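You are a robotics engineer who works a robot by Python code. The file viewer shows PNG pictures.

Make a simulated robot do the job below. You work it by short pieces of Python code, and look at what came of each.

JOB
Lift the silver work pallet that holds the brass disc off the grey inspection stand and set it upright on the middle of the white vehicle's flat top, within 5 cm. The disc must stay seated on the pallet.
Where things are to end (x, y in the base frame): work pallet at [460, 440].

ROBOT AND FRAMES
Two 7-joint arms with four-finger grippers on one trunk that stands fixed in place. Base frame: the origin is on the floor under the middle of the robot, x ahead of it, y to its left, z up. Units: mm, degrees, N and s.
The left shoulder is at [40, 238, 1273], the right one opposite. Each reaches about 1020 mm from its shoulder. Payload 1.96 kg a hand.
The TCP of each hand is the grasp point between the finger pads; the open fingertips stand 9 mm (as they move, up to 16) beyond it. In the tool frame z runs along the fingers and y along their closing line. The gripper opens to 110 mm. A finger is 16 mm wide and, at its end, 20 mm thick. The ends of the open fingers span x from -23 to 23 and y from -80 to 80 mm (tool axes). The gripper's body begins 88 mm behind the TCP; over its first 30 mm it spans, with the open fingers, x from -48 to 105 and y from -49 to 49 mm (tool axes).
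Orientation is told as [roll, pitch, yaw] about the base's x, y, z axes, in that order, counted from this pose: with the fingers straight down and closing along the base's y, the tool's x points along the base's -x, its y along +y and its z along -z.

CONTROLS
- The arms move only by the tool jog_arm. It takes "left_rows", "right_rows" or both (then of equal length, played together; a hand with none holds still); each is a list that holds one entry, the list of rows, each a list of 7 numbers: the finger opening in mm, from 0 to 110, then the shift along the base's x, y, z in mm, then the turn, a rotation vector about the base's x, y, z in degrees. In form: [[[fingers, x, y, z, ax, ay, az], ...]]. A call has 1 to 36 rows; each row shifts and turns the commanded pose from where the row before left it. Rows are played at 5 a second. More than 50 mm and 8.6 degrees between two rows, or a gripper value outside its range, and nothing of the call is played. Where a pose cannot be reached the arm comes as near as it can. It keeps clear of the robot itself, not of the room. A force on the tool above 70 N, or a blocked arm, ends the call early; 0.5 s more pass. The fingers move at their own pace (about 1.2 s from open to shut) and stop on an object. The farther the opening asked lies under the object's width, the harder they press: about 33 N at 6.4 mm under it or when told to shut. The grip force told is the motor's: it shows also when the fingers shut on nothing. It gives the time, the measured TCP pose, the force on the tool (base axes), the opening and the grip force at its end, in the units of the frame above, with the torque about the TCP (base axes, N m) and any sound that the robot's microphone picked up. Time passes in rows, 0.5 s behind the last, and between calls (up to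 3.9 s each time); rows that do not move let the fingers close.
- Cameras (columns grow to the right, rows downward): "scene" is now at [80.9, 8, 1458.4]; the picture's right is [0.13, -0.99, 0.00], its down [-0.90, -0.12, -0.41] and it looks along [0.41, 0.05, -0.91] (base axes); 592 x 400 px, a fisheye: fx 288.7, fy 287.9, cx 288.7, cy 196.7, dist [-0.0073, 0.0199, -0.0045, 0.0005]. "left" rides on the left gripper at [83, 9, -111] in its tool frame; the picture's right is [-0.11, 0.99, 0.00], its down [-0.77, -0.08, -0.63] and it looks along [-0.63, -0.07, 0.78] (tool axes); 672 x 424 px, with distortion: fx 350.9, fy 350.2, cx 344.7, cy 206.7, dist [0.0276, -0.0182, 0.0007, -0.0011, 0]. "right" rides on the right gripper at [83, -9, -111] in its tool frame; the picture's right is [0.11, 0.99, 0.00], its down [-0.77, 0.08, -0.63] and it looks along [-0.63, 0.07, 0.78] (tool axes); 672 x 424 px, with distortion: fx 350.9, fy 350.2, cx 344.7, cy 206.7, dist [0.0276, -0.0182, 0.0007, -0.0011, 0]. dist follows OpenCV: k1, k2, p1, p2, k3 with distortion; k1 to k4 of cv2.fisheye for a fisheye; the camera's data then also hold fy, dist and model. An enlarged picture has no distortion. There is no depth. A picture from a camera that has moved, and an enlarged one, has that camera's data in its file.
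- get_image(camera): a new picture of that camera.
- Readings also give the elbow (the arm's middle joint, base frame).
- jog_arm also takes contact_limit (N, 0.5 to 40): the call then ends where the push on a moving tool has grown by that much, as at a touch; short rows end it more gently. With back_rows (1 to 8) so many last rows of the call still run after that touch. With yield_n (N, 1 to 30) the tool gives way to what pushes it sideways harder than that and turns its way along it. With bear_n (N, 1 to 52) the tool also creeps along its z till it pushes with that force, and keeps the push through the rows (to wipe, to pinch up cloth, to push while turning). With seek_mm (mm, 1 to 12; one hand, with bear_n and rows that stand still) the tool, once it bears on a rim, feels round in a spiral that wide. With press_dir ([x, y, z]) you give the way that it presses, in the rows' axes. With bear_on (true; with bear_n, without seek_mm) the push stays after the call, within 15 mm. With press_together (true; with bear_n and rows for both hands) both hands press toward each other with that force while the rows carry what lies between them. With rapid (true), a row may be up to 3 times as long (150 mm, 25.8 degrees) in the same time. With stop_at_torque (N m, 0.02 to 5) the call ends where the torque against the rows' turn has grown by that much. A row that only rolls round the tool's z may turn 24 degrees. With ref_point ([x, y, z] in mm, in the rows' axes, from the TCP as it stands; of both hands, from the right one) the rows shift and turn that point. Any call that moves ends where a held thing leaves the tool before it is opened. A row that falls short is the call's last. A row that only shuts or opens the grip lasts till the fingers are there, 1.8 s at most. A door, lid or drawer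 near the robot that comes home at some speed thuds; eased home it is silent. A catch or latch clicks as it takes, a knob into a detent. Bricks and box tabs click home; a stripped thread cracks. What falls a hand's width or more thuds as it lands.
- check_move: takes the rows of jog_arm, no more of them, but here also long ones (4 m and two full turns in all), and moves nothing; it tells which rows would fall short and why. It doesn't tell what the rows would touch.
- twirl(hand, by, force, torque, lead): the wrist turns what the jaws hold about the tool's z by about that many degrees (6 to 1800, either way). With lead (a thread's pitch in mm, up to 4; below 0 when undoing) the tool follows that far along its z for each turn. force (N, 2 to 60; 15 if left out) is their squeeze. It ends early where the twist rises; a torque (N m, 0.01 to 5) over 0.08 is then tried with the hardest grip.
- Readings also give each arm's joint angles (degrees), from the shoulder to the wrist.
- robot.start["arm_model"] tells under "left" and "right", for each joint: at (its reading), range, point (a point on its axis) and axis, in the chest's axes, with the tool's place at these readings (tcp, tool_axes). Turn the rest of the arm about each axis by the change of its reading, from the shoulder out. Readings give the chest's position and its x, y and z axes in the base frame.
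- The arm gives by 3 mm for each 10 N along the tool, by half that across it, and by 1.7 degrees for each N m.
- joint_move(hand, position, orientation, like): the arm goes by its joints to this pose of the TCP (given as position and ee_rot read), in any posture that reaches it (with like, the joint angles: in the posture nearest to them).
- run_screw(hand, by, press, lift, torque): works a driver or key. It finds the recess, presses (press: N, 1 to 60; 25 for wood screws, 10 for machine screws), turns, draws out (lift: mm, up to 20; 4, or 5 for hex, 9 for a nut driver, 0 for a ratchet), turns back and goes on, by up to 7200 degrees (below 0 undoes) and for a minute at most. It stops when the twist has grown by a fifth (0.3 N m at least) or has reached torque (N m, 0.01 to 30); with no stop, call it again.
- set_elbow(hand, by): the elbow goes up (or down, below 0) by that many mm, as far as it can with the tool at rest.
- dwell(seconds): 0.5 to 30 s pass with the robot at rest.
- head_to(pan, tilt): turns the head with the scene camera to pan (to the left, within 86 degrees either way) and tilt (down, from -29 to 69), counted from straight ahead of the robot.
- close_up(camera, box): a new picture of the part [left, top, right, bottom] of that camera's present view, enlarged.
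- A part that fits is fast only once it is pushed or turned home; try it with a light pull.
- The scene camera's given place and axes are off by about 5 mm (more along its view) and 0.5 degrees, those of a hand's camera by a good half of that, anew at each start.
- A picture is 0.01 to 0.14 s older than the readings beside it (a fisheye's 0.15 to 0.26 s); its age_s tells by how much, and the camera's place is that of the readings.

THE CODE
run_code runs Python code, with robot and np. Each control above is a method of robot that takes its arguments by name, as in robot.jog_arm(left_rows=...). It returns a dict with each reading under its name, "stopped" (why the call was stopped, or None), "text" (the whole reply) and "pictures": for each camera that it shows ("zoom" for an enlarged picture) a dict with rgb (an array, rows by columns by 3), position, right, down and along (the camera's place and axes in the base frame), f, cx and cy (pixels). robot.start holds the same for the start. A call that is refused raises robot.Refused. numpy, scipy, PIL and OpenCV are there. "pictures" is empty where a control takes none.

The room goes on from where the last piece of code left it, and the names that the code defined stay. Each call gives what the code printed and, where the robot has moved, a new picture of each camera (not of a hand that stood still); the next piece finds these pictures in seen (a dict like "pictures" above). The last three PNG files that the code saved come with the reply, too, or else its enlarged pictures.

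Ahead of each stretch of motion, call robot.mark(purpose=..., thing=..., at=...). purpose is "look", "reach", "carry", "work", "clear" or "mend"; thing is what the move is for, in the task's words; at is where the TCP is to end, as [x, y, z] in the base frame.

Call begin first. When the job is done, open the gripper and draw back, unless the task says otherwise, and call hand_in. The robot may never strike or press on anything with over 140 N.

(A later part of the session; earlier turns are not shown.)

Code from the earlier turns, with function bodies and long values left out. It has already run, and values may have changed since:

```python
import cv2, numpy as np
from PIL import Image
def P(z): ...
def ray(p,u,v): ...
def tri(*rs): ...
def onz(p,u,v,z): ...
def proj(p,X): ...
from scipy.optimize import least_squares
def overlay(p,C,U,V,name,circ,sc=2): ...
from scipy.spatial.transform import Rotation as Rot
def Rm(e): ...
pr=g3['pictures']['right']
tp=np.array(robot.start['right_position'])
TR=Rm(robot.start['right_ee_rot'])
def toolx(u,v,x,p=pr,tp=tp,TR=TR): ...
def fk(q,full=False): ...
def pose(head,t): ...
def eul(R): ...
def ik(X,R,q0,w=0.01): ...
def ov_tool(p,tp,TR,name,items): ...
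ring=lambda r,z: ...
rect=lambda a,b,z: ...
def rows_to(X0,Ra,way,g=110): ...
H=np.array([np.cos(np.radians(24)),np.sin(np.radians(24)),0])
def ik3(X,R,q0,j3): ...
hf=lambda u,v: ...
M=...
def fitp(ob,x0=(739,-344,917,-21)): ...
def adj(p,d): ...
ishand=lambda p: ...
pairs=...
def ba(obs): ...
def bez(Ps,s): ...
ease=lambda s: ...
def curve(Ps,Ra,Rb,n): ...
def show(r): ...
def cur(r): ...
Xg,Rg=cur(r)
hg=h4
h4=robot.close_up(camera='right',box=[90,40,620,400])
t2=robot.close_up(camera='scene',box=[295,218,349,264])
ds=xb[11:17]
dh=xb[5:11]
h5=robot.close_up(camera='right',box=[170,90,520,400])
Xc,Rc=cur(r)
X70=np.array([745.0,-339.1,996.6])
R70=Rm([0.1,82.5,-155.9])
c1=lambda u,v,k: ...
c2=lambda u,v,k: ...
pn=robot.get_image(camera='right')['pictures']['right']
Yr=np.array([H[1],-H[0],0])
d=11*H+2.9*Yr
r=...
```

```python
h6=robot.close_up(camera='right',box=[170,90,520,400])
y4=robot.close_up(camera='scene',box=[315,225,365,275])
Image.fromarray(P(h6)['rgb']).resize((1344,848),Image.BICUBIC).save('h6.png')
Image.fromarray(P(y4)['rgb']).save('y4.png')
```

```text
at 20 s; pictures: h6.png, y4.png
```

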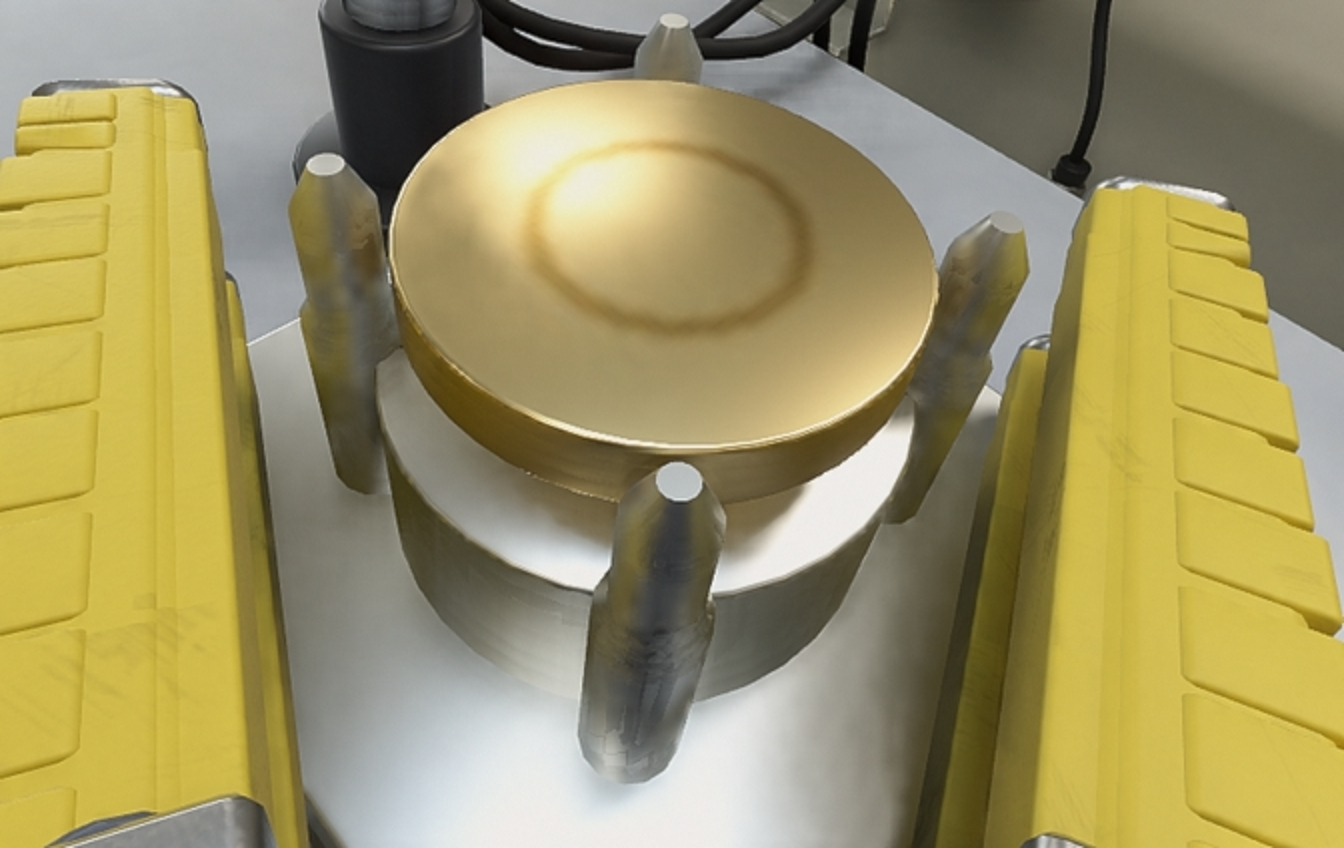

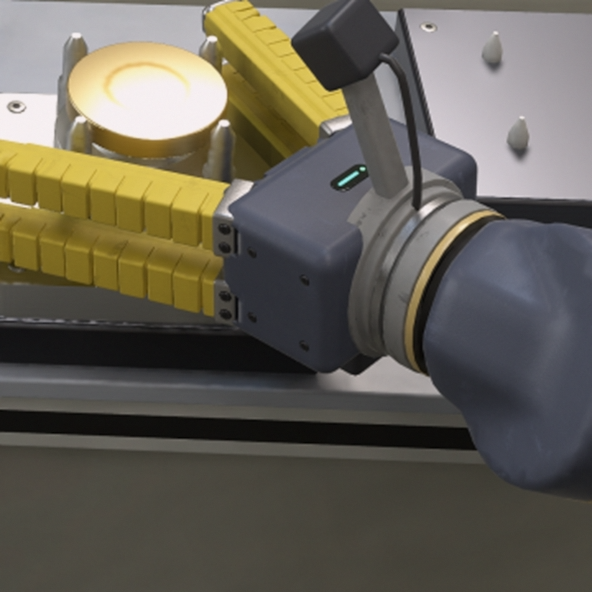

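```python
# camera fixed in the tool frame, calibrated by the fingers' symmetry
X5=np.array([747.6,-334.4,945.8]);R5=Rm([-0.3,83.1,-156.4]);p5=adj(h5,dh)
CT={'position':R5.T@(p5['position']-X5)+[0,1.5,0],'right':R5.T@p5['right'],'down':R5.T@p5['down'],'along':R5.T@p5['along']}
def intool(p,pts):
    q=dict(P(p));q.update(CT)
    Rn=pose(24,83).T@Rot.from_euler('z',-21,degrees=True).as_matrix()
    def f(x):
        R=Rot.from_rotvec(x[3:],degrees=True).as_matrix()@Rn
        return np.concatenate([proj(q,x[:3]+R@(np.array(M[k])-[0,0,27]))-uv for k,uv in pts.items()])
    s=least_squares(f,np.r_[0,0,-12.,0,0,0]);return s.x,np.abs(s.fun).max()
print(intool(h6,{'pNR':hf(679,481),'pFL':hf(673,20),'pNL':hf(324,164),'pFR':hf(1005,222)}))
print('first grip',intool(hg,{'pNR':(317,241),'pFL':(322,58),'pNL':(178,115),'pFR':(456,142)}))
Xc,Rc=cur(r)
off=intool(h6,{'pNR':hf(679,481),'pFL':hf(673,20),'pNL':hf(324,164),'pFR':hf(1005,222)})[0][1]
d=off*Yr
robot.mark(purpose='mend',thing='silver work pallet',at=[float(v) for v in Xc+d])
r=robot.jog_arm(right_rows=[[[100,*map(float,d),0,0,0]]+[[0,0,0,0,0,0,0]]*6]);show(r)
h7=robot.close_up(camera='right',box=[170,90,520,400])
Image.fromarray(P(h7)['rgb']).resize((1344,848),Image.BICUBIC).save('h7.png')
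```

```text
(array([ -1.2 ,   1.26, -12.9 ,   0.69,   0.24,   0.02]), np.float64(0.17205385368112047))
first grip (array([-1.69,  0.14, -4.88, -0.29,  1.07,  0.03]), np.float64(0.2609988303259172))
stopped None
time_s 22.4
right_position [752.5, -335.2, 944.8]
right_ee_rot [0.0, 82.6, -156.1]
right_contact_force [2.0, 2.4, 0.4]
right_mean force [2.71, 2.18, 0.47]
right_torque [-0.36, 0.74, -0.06]
right_finger_gap 91.6
right_gripper_force 24.5
right_joint angles [55.9, 55.0, -84.4, 87.5, -66.1, -22.2, -28.9]
right_elbow [275.0, -581.9, 1119.5]
right joints allow a turn about the tool's z of [360.0, -170.0]
at 22 s; pictures: scene, right, h7.png
```

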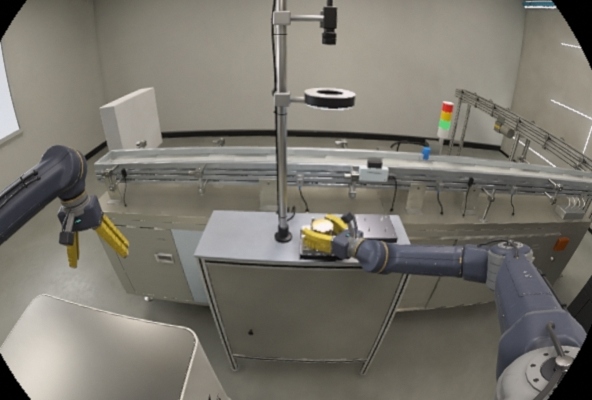

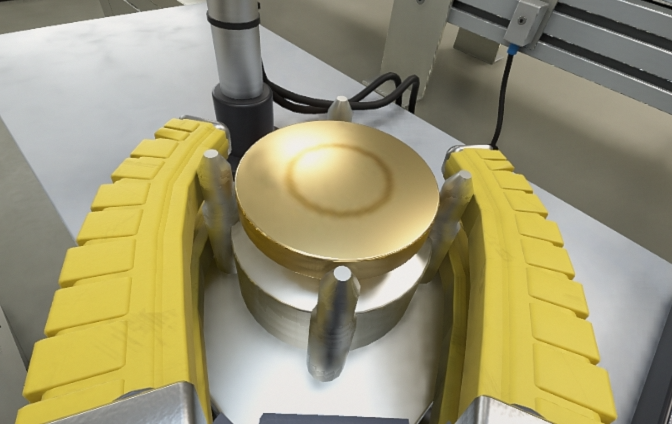

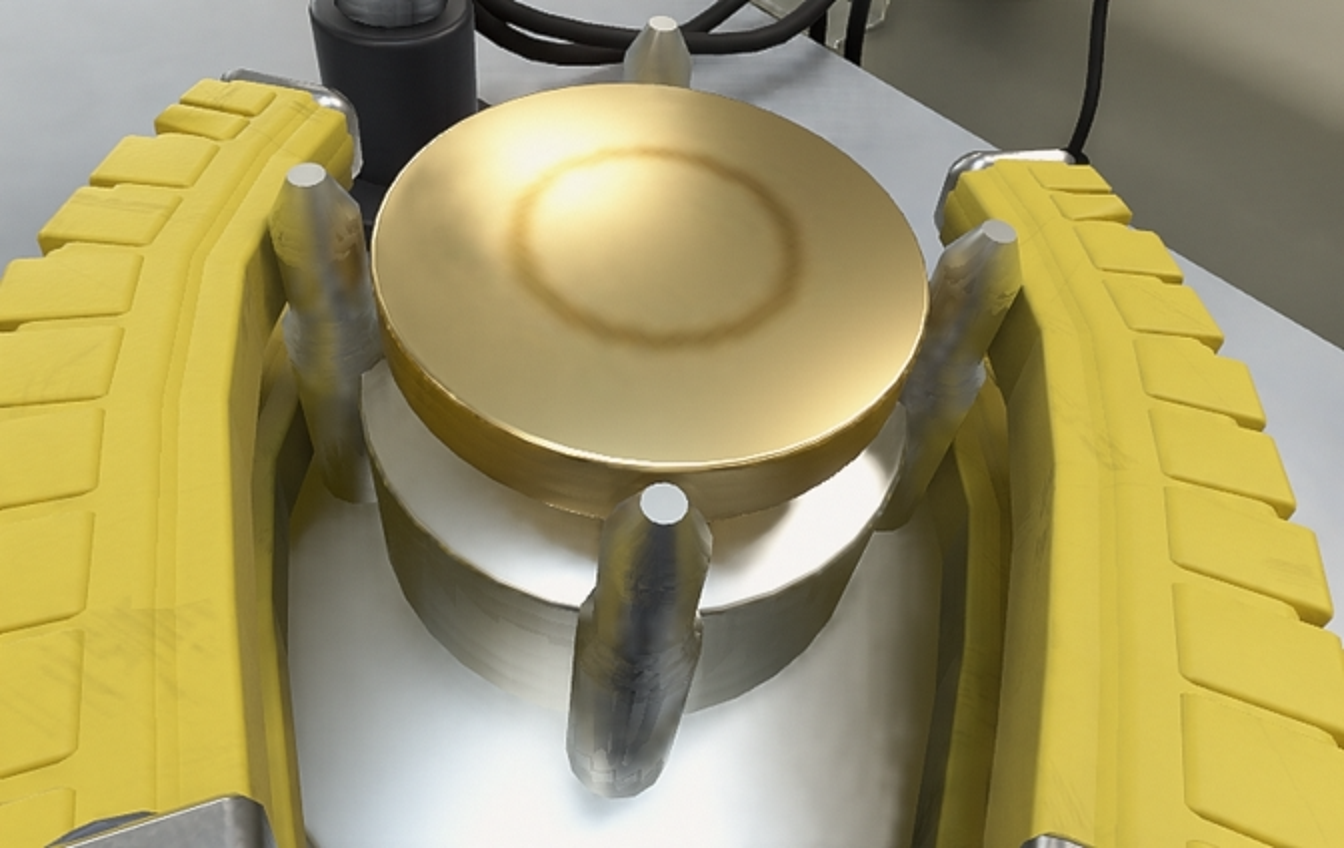

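```python
print(intool(h7,{'pNR':hf(664,503),'pFL':hf(662,23),'pNL':hf(306,175),'pFR':hf(998,231)}))
robot.mark(purpose='carry',thing='silver work pallet',at=[752.5,-335.2,990.0])
r=robot.jog_arm(right_rows=[[[0,0,0,d,0,0,0] for d in (2,3,2,0,0,0,0)]]);show(r)
h8=robot.close_up(camera='right',box=[170,90,520,400])
Image.fromarray(P(h8)['rgb']).resize((1344,848),Image.BICUBIC).save('h8.png')
t4=robot.close_up(camera='scene',box=[295,218,349,264])
Image.fromarray(np.hstack([P(t2)['rgb'],P(t4)['rgb']])).save('t4.png')
```

```text
(array([ -1.34,  -0.09, -14.66,   0.91,   0.89,  -0.07]), np.float64(0.0672757053835511))
stopped None
time_s 23.9
right_position [751.6, -335.6, 951.3]
right_ee_rot [-0.5, 83.5, -156.6]
right_contact_force [-0.5, -0.6, -12.8]
right_mean force [-0.27, -0.25, -12.77]
right_torque [0.11, -0.19, -0.01]
right_finger_gap 91.6
right_gripper_force 24.3
right_joint angles [55.6, 55.3, -83.8, 88.0, -66.9, -22.7, -28.1]
right_elbow [273.0, -583.4, 1116.3]
right joints allow a turn about the tool's z of [360.0, -170.0]
at 24 s; pictures: scene, right, h8.png, t4.png
```

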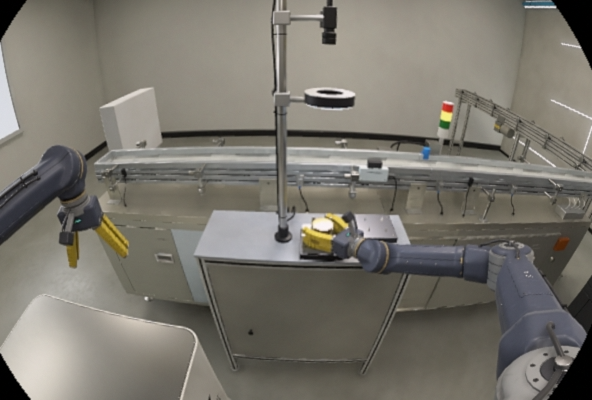

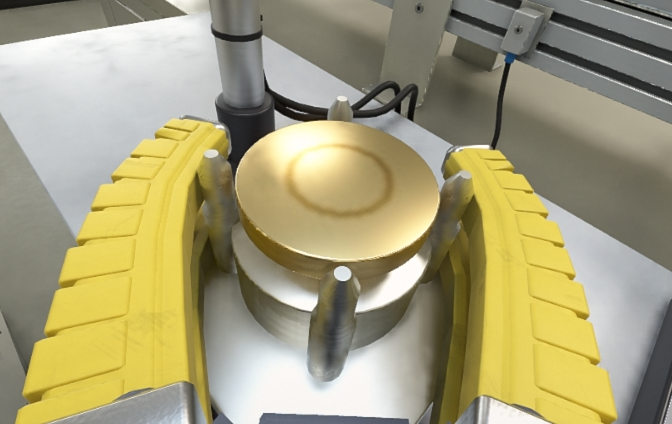

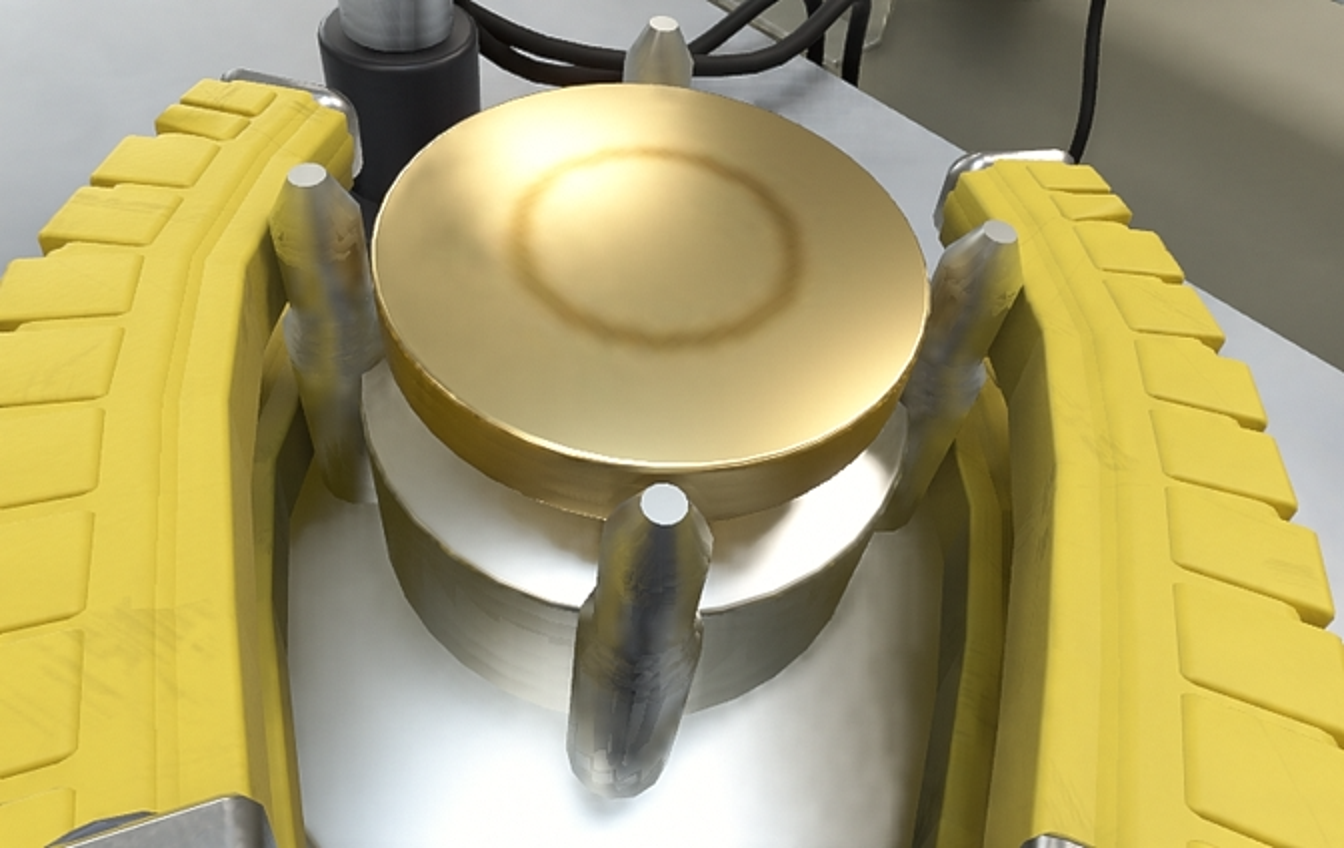

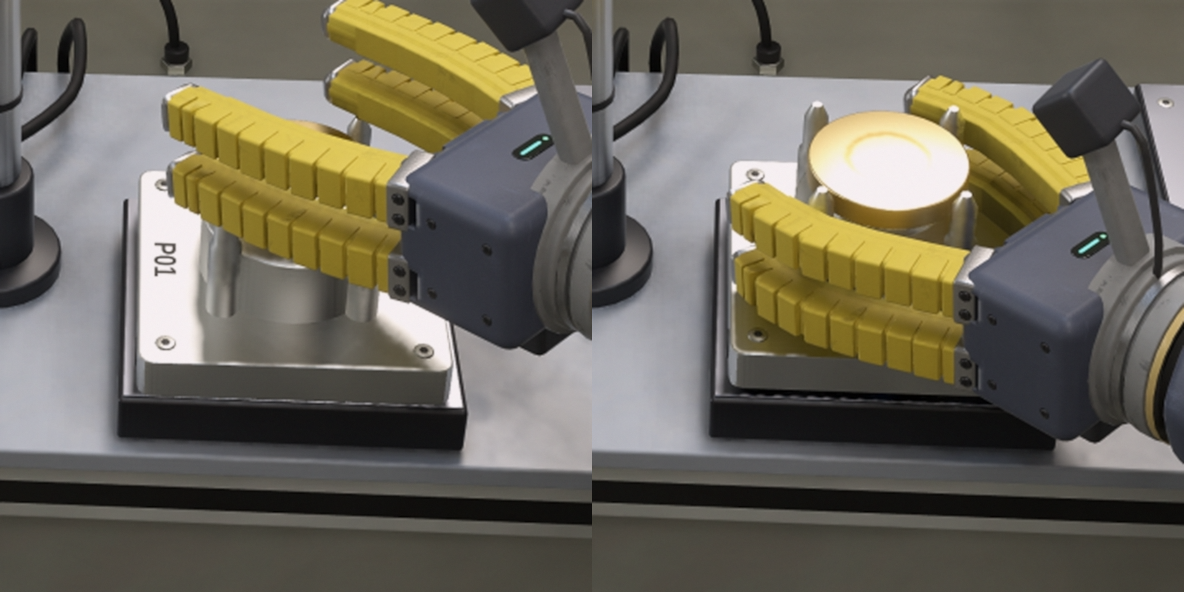

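```python
ref=P(h8)['rgb'].copy()
tips0={'pNR':hf(664,503),'pFL':hf(662,23),'pNL':hf(306,175),'pFR':hf(998,231)}
def slip():
    h=robot.close_up(camera='right',box=[170,90,520,400]);im=P(h)['rgb'];o={}
    for k in ('pNR','pNL','pFR'):
        u,v=map(int,tips0[k]);T=ref[v-9:v+14,u-12:u+13]
        m=cv2.matchTemplate(im[v-39:v+44,u-42:u+43],T,cv2.TM_CCOEFF_NORMED);_,s,_,l=cv2.minMaxLoc(m);o[k]=(l[0]-30,l[1]-30,round(s,2))
    return o
robot.mark(purpose='carry',thing='silver work pallet',at=[752.0,-335.5,975.0])
r=robot.jog_arm(right_rows=[[[0,0,0,d,0,0,0] for d in (2,4,5,5,5,3)]]);show(r)
print(slip())
t4=robot.close_up(camera='scene',box=[295,208,355,264])
```

```text
stopped None
time_s 25.5
right_position [752.1, -336.6, 975.4]
right_ee_rot [-0.1, 83.1, -156.2]
right_contact_force [-0.6, -0.5, -11.8]
right_torque [0.09, -0.19, 0.0]
right_finger_gap 91.6
right_gripper_force 25.0
right_joint angles [58.8, 57.0, -85.3, 91.1, -59.0, -21.7, -34.9]
right_elbow [271.6, -592.7, 1136.3]
right joints allow a turn about the tool's z of [360.0, -170.0]
{'pNR': (0, 0, 1.0), 'pNL': (0, 0, 1.0), 'pFR': (0, 0, 1.0)}
at 26 s; pictures: scene, right, 070_zoom.png, 071_zoom.png
```

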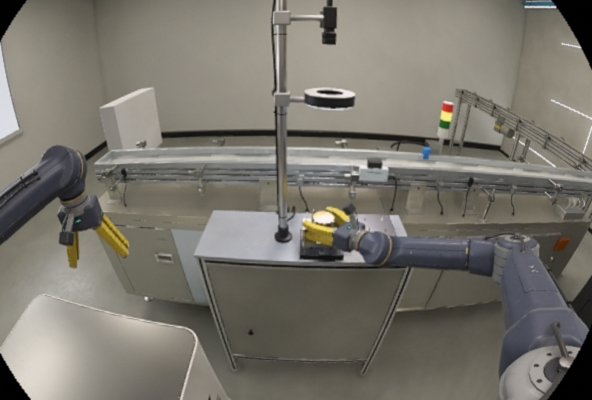

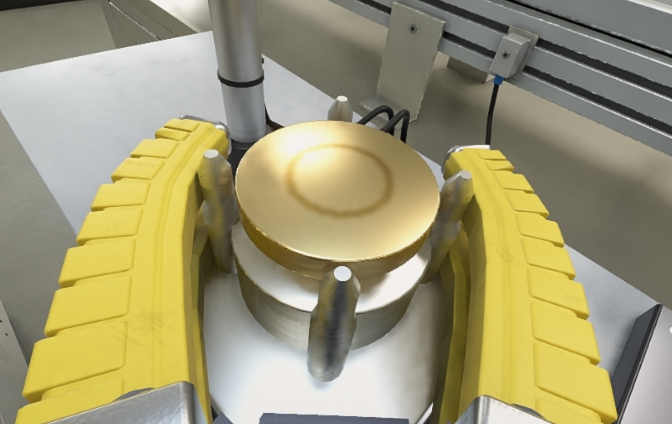

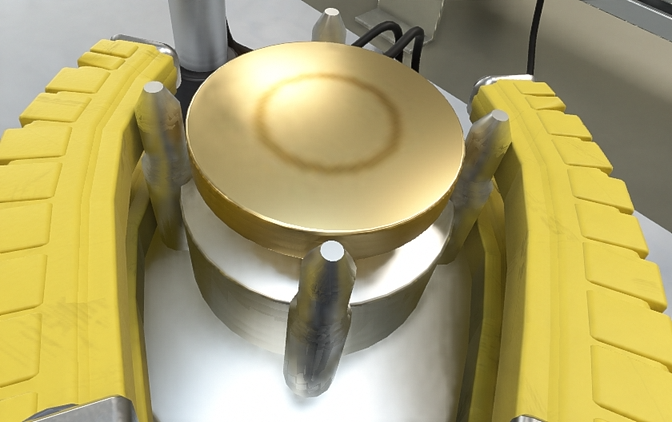

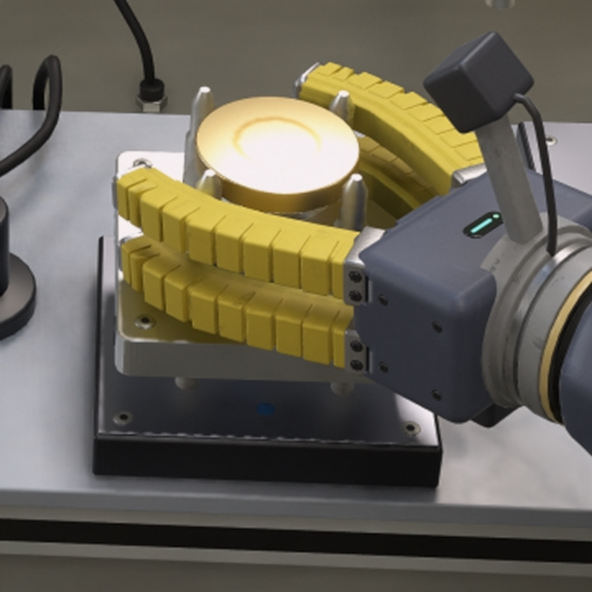

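```python
robot.mark(purpose='carry',thing='silver work pallet',at=[752.0,-336.5,1000.0])
r=robot.jog_arm(right_rows=[[[0,0,0,d,0,0,0] for d in (18,7)]]);show(r)
print(slip())
Xc,Rc=cur(r)
hd=64;Hd=np.array([np.cos(np.radians(hd)),np.sin(np.radians(hd)),0])
E=np.array([460,440,932.])+14.5*Hd
Ps=[Xc,[600,-235,1008],[485,140,1000],E]
ss=np.linspace(0,1,400);pp=np.array([bez(Ps,s) for s in ss]);L=np.r_[0,np.cumsum(np.linalg.norm(np.diff(pp,axis=0),axis=1))]
n=32
way=[(bez(Ps,np.interp(ease(k/n)*L[-1],L,ss)),Rot.from_euler('z',(hd-24)*ease(k/n),degrees=True).as_matrix()@Rc) for k in range(1,n+1)]
rows=rows_to(Xc,Rc,way,g=0)
print(L[-1],max(np.linalg.norm(q[1:4]) for q in rows),robot.check_move(right_rows=[rows])['text'])
print('pole',min(np.linalg.norm((X-14.5*R[:,2])[:2]-[820,-242]) for X,R in way),'left hand',min(np.linalg.norm(X[:2]-[635,271]) for X,R in way))
```

```text
stopped None
time_s 26.4
right_position [752.2, -335.9, 1001.6]
right_ee_rot [0.3, 83.1, -156.0]
right_contact_force [-0.2, -0.3, -12.1]
right_torque [0.07, -0.22, 0.0]
right_finger_gap 91.6
right_gripper_force 24.8
right_joint angles [62.4, 58.4, -87.3, 93.6, -52.2, -21.6, -40.0]
right_elbow [271.4, -598.3, 1151.7]
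right joints allow a turn about the tool's z of [360.0, -170.0]
{'pNR': (0, 0, 1.0), 'pNL': (0, 0, 1.0), 'pFR': (0, 0, 1.0)}
864.0997217198864 40.45083998716909 every row is in reach
pole 128.69411453181584 left hand 146.45533514315363
at 26 s; pictures: scene, right, 074_zoom.png
```

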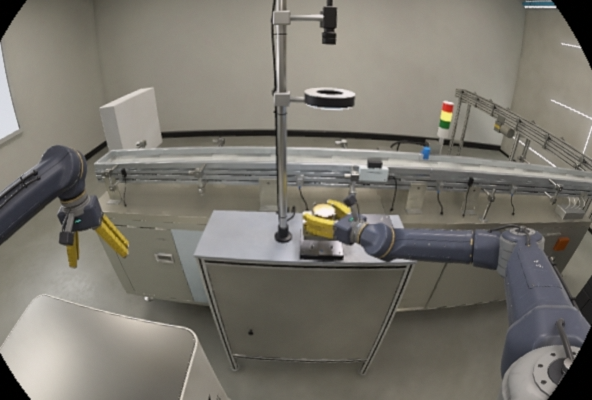

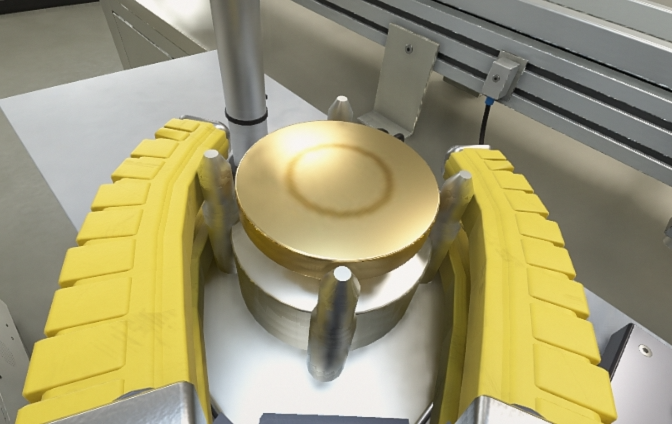

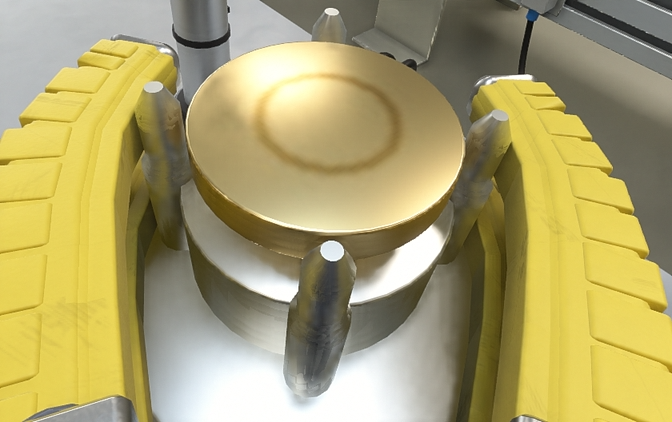

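```python
robot.mark(purpose='look',thing="white vehicle's flat top",at=[float(v) for v in Xc])
rh=robot.head_to(pan=36,tilt=48)
robot.mark(purpose='carry',thing='silver work pallet',at=[float(E[0]),float(E[1]),895.0])
r=robot.jog_arm(right_rows=[rows]);show(r)
print(slip())
v1=robot.close_up(camera='scene',box=[130,90,400,310])
```

```text
stopped None
time_s 35.0
right_position [466.4, 452.6, 931.5]
right_ee_rot [-1.6, 82.8, -118.0]
right_contact_force [0.2, 0.2, -12.9]
right_torque [0.17, -0.1, -0.02]
right_finger_gap 91.6
right_gripper_force 24.2
right_joint angles [58.3, -16.4, -105.3, 75.4, -22.5, -40.8, -68.7]
right_elbow [388.2, -84.7, 1047.7]
right joints allow a turn about the tool's z of [70.0, -50.0]
{'pNR': (0, 0, 0.98), 'pNL': (0, 0, 0.91), 'pFR': (0, 0, 0.83)}
at 35 s; pictures: scene, right, 079_zoom.png, 080_zoom.png
```

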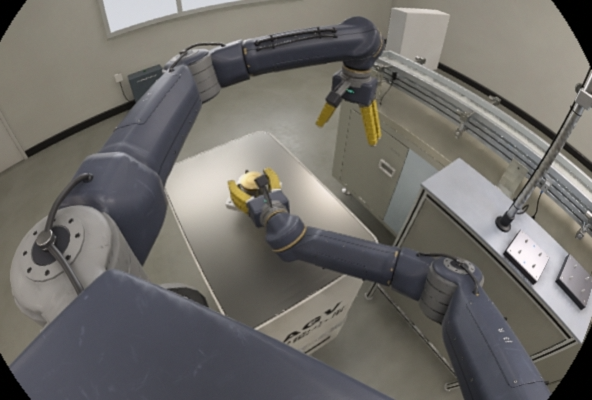

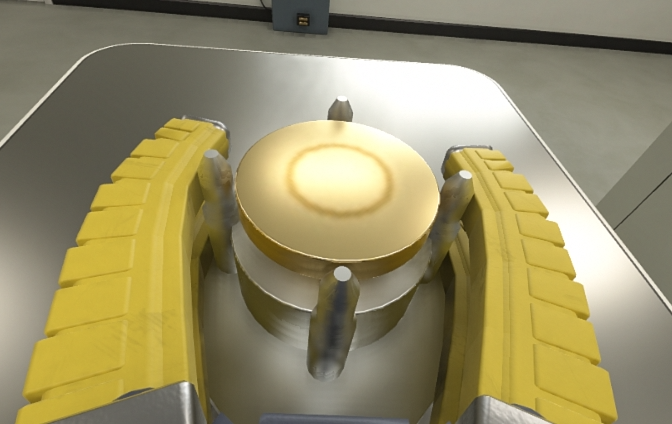

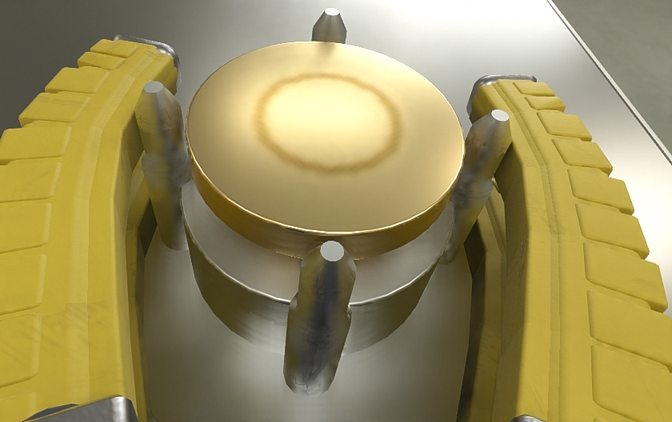

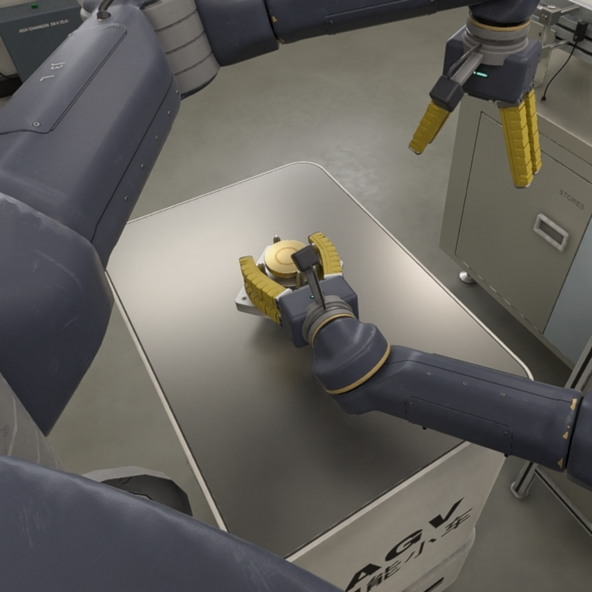

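```python
pv=adj(v1,ds);ph=adj(seen['right'],dh)
Uv=np.array([np.cos(np.radians(-21)),np.sin(np.radians(-21)),0]);Vv=np.array([-Uv[1],Uv[0],0]);T0=np.array([460,440,850.])
for nm,p,uv in [('left',pv,(165,398)),('right',pv,(430,271)),('far',pv,(200,196)),('near',pv,(380,497)),('far h',ph,(300,54)),('right h',ph,(600,214)),('left h',ph,(30,112))]:
    q=onz(p,*uv,850)-T0;print(nm,round(q@Uv),round(q@Vv))
robot.mark(purpose='carry',thing='silver work pallet',at=[466.4,452.6,895.0])
r=robot.jog_arm(right_rows=[[[0,0,0,-d,0,0,0] for d in (3,5,5,5,5,4,3,2,2,2,2,2,2,2)]],contact_limit=9);show(r)
print(slip())
v2=robot.close_up(camera='scene',box=[210,155,320,265])
```

```text
left -223 -49
right 214 -55
far -24 324
near -58 -311
far h -14 334
right h 216 83
left h -229 189
stopped stopped in row 12 (right hand): the force on the tool changed by as much as was asked; the commanded pose now lies on the row's line, as far along as the tool got
time_s 37.9
right_position [467.9, 453.6, 899.7]
right_ee_rot [0.3, 82.5, -116.1]
right_contact_force [1.1, 0.6, -8.5]
right_torque [0.0, -0.25, 0.03]
right_finger_gap 91.6
right_gripper_force 24.6
right_joint angles [55.1, -16.9, -106.0, 70.8, -28.9, -37.9, -66.0]
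right_elbow [378.4, -75.9, 1030.2]
right joints allow a turn about the tool's z of [50.0, -50.0]
{'pNR': (0, 1, 0.99), 'pNL': (0, 0, 0.87), 'pFR': (0, 0, 0.81)}
at 38 s; pictures: scene, right, 083_zoom.png, 084_zoom.png
```

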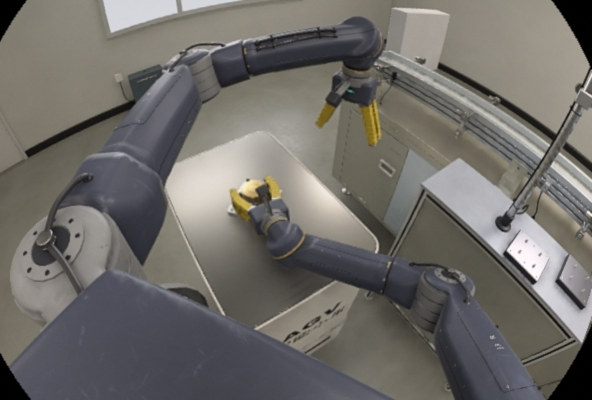

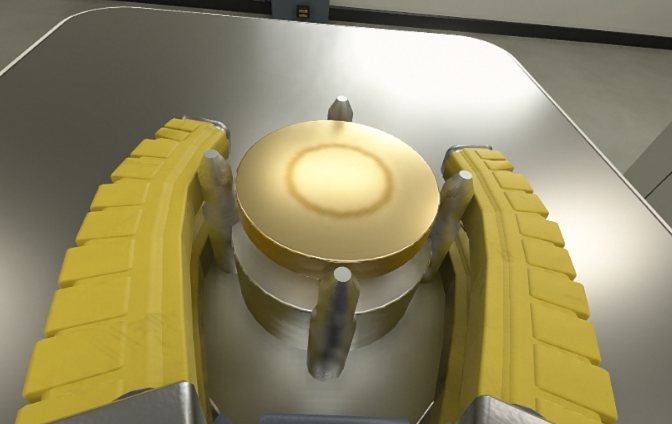

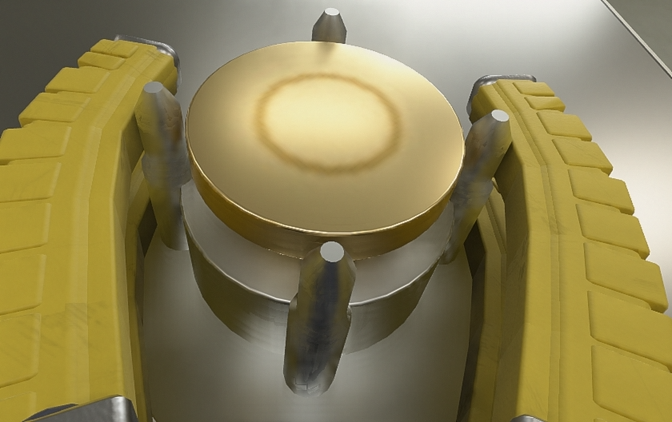

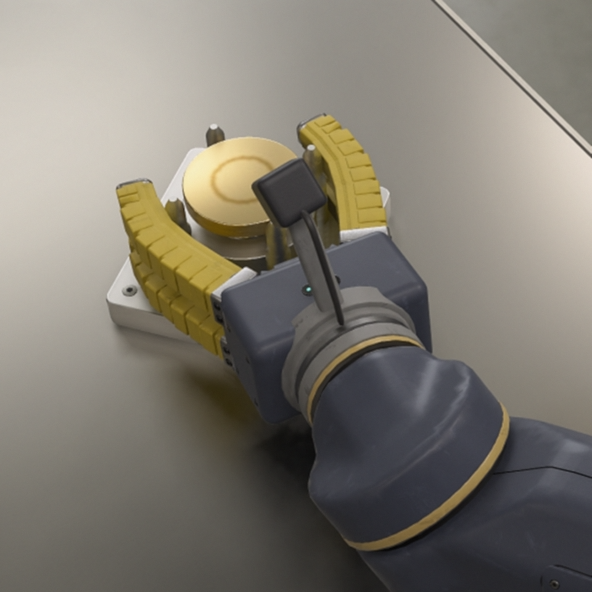

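```python
robot.mark(purpose='carry',thing='silver work pallet',at=[467.9,453.6,898.0])
r=robot.jog_arm(right_rows=[[[0,0,0,-0.8,0,0,0],[0,0,0,-0.7,0,0,0]]]);show(r)
Xc,Rc=cur(r)
B=Xc-150*Hd+[25,-10,95]
back=rows_to(Xc,Rc,curve([Xc,Xc-75*Hd+[0,0,8],B],Rc,Rc,9))
print(robot.check_move(right_rows=[back])['text'])
```

```text
stopped None
time_s 38.6
right_position [466.6, 452.2, 898.7]
right_ee_rot [0.3, 82.5, -116.1]
right_contact_force [-0.5, 2.1, -6.5]
right_torque [-0.24, 0.13, -0.04]
right_finger_gap 91.6
right_gripper_force 23.8
right_joint angles [55.1, -16.8, -105.9, 70.9, -28.9, -38.0, -66.0]
right_elbow [373.3, -81.6, 1027.9]
right joints allow a turn about the tool's z of [50.0, -50.0]
every row is in reach
at 39 s; pictures: scene
```

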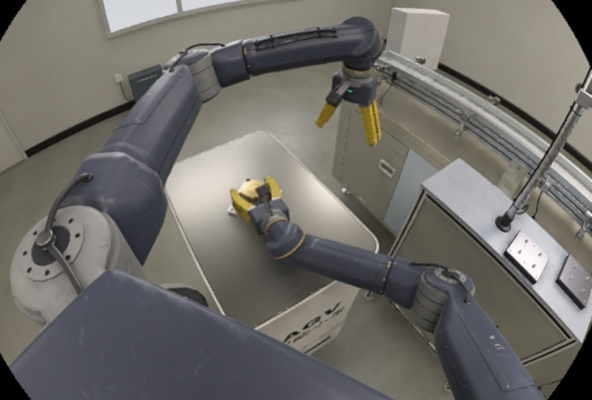

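```python
ax=np.array([-Hd[1],Hd[0],0])*0.3
robot.mark(purpose='carry',thing='silver work pallet',at=[466.6,452.2,897.0])
r=robot.jog_arm(right_rows=[[[0,0,0,-0.8,*map(float,ax)]]*2]);show(r)
```

```text
stopped None
time_s 39.3
right_position [466.6, 452.2, 898.6]
right_ee_rot [0.3, 82.3, -116.2]
right_contact_force [-0.3, -1.2, -0.2]
right_torque [-0.21, -0.02, 0.03]
right_finger_gap 91.6
right_gripper_force 23.6
right_joint angles [55.3, -16.8, -106.0, 70.9, -28.5, -37.9, -66.2]
right_elbow [373.3, -81.6, 1027.9]
right joints allow a turn about the tool's z of [50.0, -50.0]
at 39 s; pictures: scene
```

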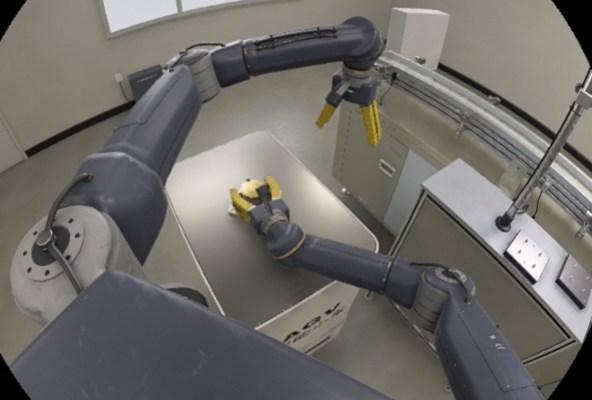

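```python
Xc,Rc=cur(r)
B=Xc-190*Hd+[30,-15,110]
back=[[110,0,0,0,0,0,0]]+rows_to(Xc,Rc,curve([Xc,Xc-85*Hd+[0,0,18],B],Rc,Rc,10))
print(robot.check_move(right_rows=[back])['text'])
robot.mark(purpose='clear',thing='silver work pallet',at=[float(v) for v in B])
r=robot.jog_arm(right_rows=[back]);show(r)
f1=robot.close_up(camera='scene',box=[220,165,290,235])
pn=robot.get_image(camera='right')['pictures']['right']
u,v=proj(pn,[460,440,890]);print(u,v)
f2=robot.close_up(camera='right',box=[int(u-100),max(0,int(v-75)),int(u+100),int(v+85)])
f3=robot.close_up(camera='scene',box=[415,130,590,330])
```

```text
every row is in reach
stopped None
time_s 43.9
right_position [414.4, 266.8, 1007.5]
right_ee_rot [0.1, 82.0, -116.3]
right_contact_force [0.6, -0.2, 0.3]
right_torque [0.02, 0.02, -0.05]
right_finger_gap 109.9
right_gripper_force 0.0
right_joint angles [63.9, 6.5, -105.0, 117.5, -7.1, -60.3, -76.6]
right_elbow [435.4, -257.7, 1071.7]
right joints allow a turn about the tool's z of [190.0, -150.0]
298.6577536638582 148.07020578771053
at 44 s; pictures: scene, right, 093_zoom.png, 095_zoom.png, 096_zoom.png
```

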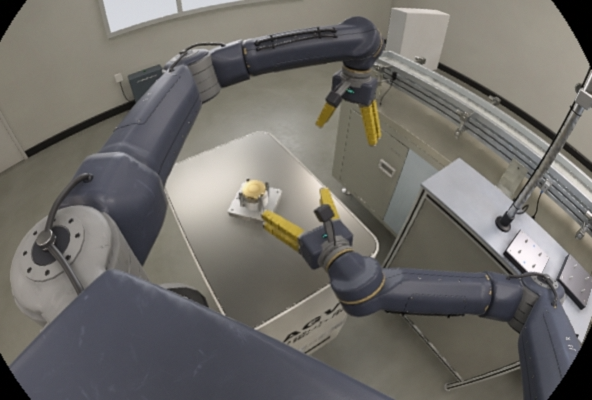

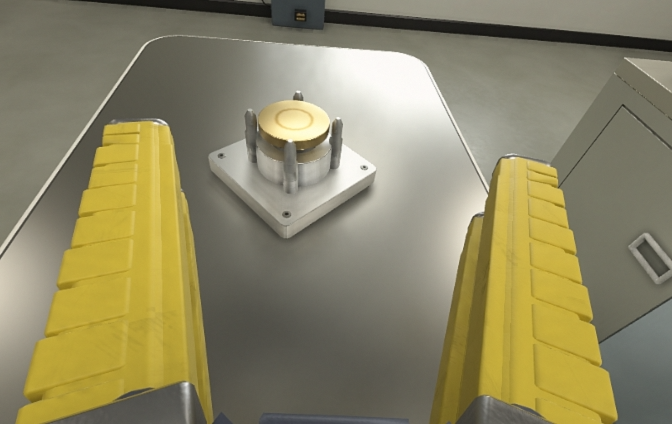

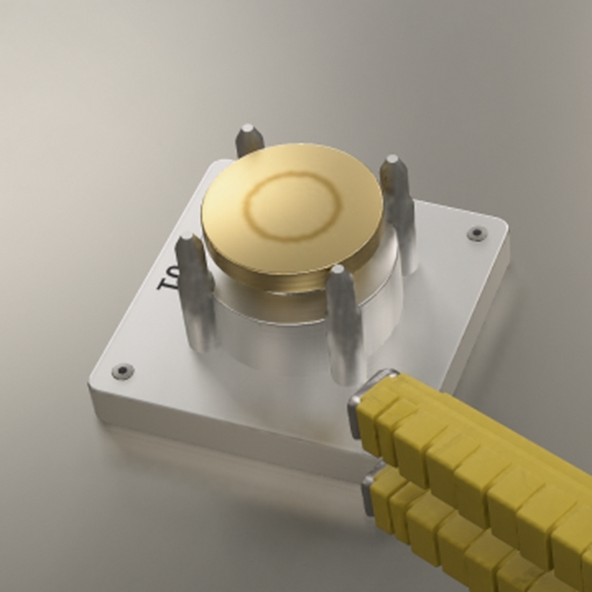

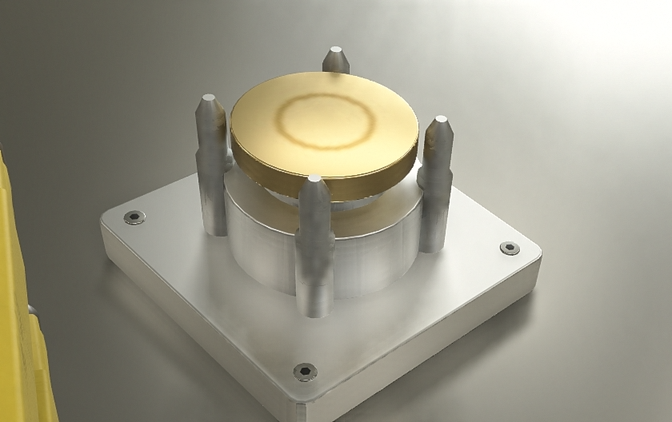

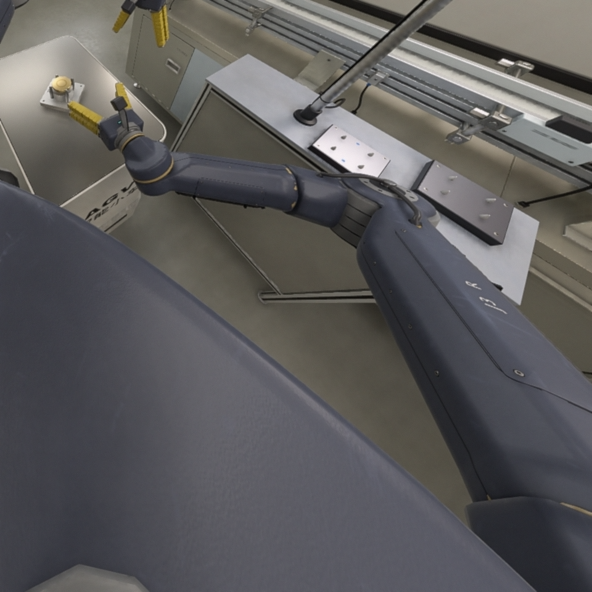

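```python
xa,ra=fitp({k:(adj(f2,dh),*uv) for k,uv in {'sNR':(304,372),'sFR':(510,247),'sNL':(134,217),'pNR':(314,178),'pFR':(441,118),'pNL':(208,97),'pFL':(336,49)}.items()},(460,440,872,19))
xs,rs=fitp({k:(adj(f1,ds),*uv) for k,uv in {'sFR':(477,233),'sNL':(122,371),'pNR':(338,268),'pFR':(392,158),'pNL':(187,237),'pFL':(248,127)}.items()},(460,440,872,19))
print(xa,np.abs(ra).max(),xs,np.abs(rs).max())
print('disc middle',onz(adj(f2,dh),325,121,xa[2]+50),onz(adj(f1,ds),292,207,xs[2]+50))
```

```text
[459.31 440.82 873.2   19.43] 1.4675944360659514 [456.07 439.6  874.67  19.7 ] 1.804580428619829
disc middle [458.94 440.47 923.2 ] [455.53 439.35 924.67]
at 44 s; pictures: none, as the robot has not moved
```

Request:
hand_in()

```text
Handed in.
```

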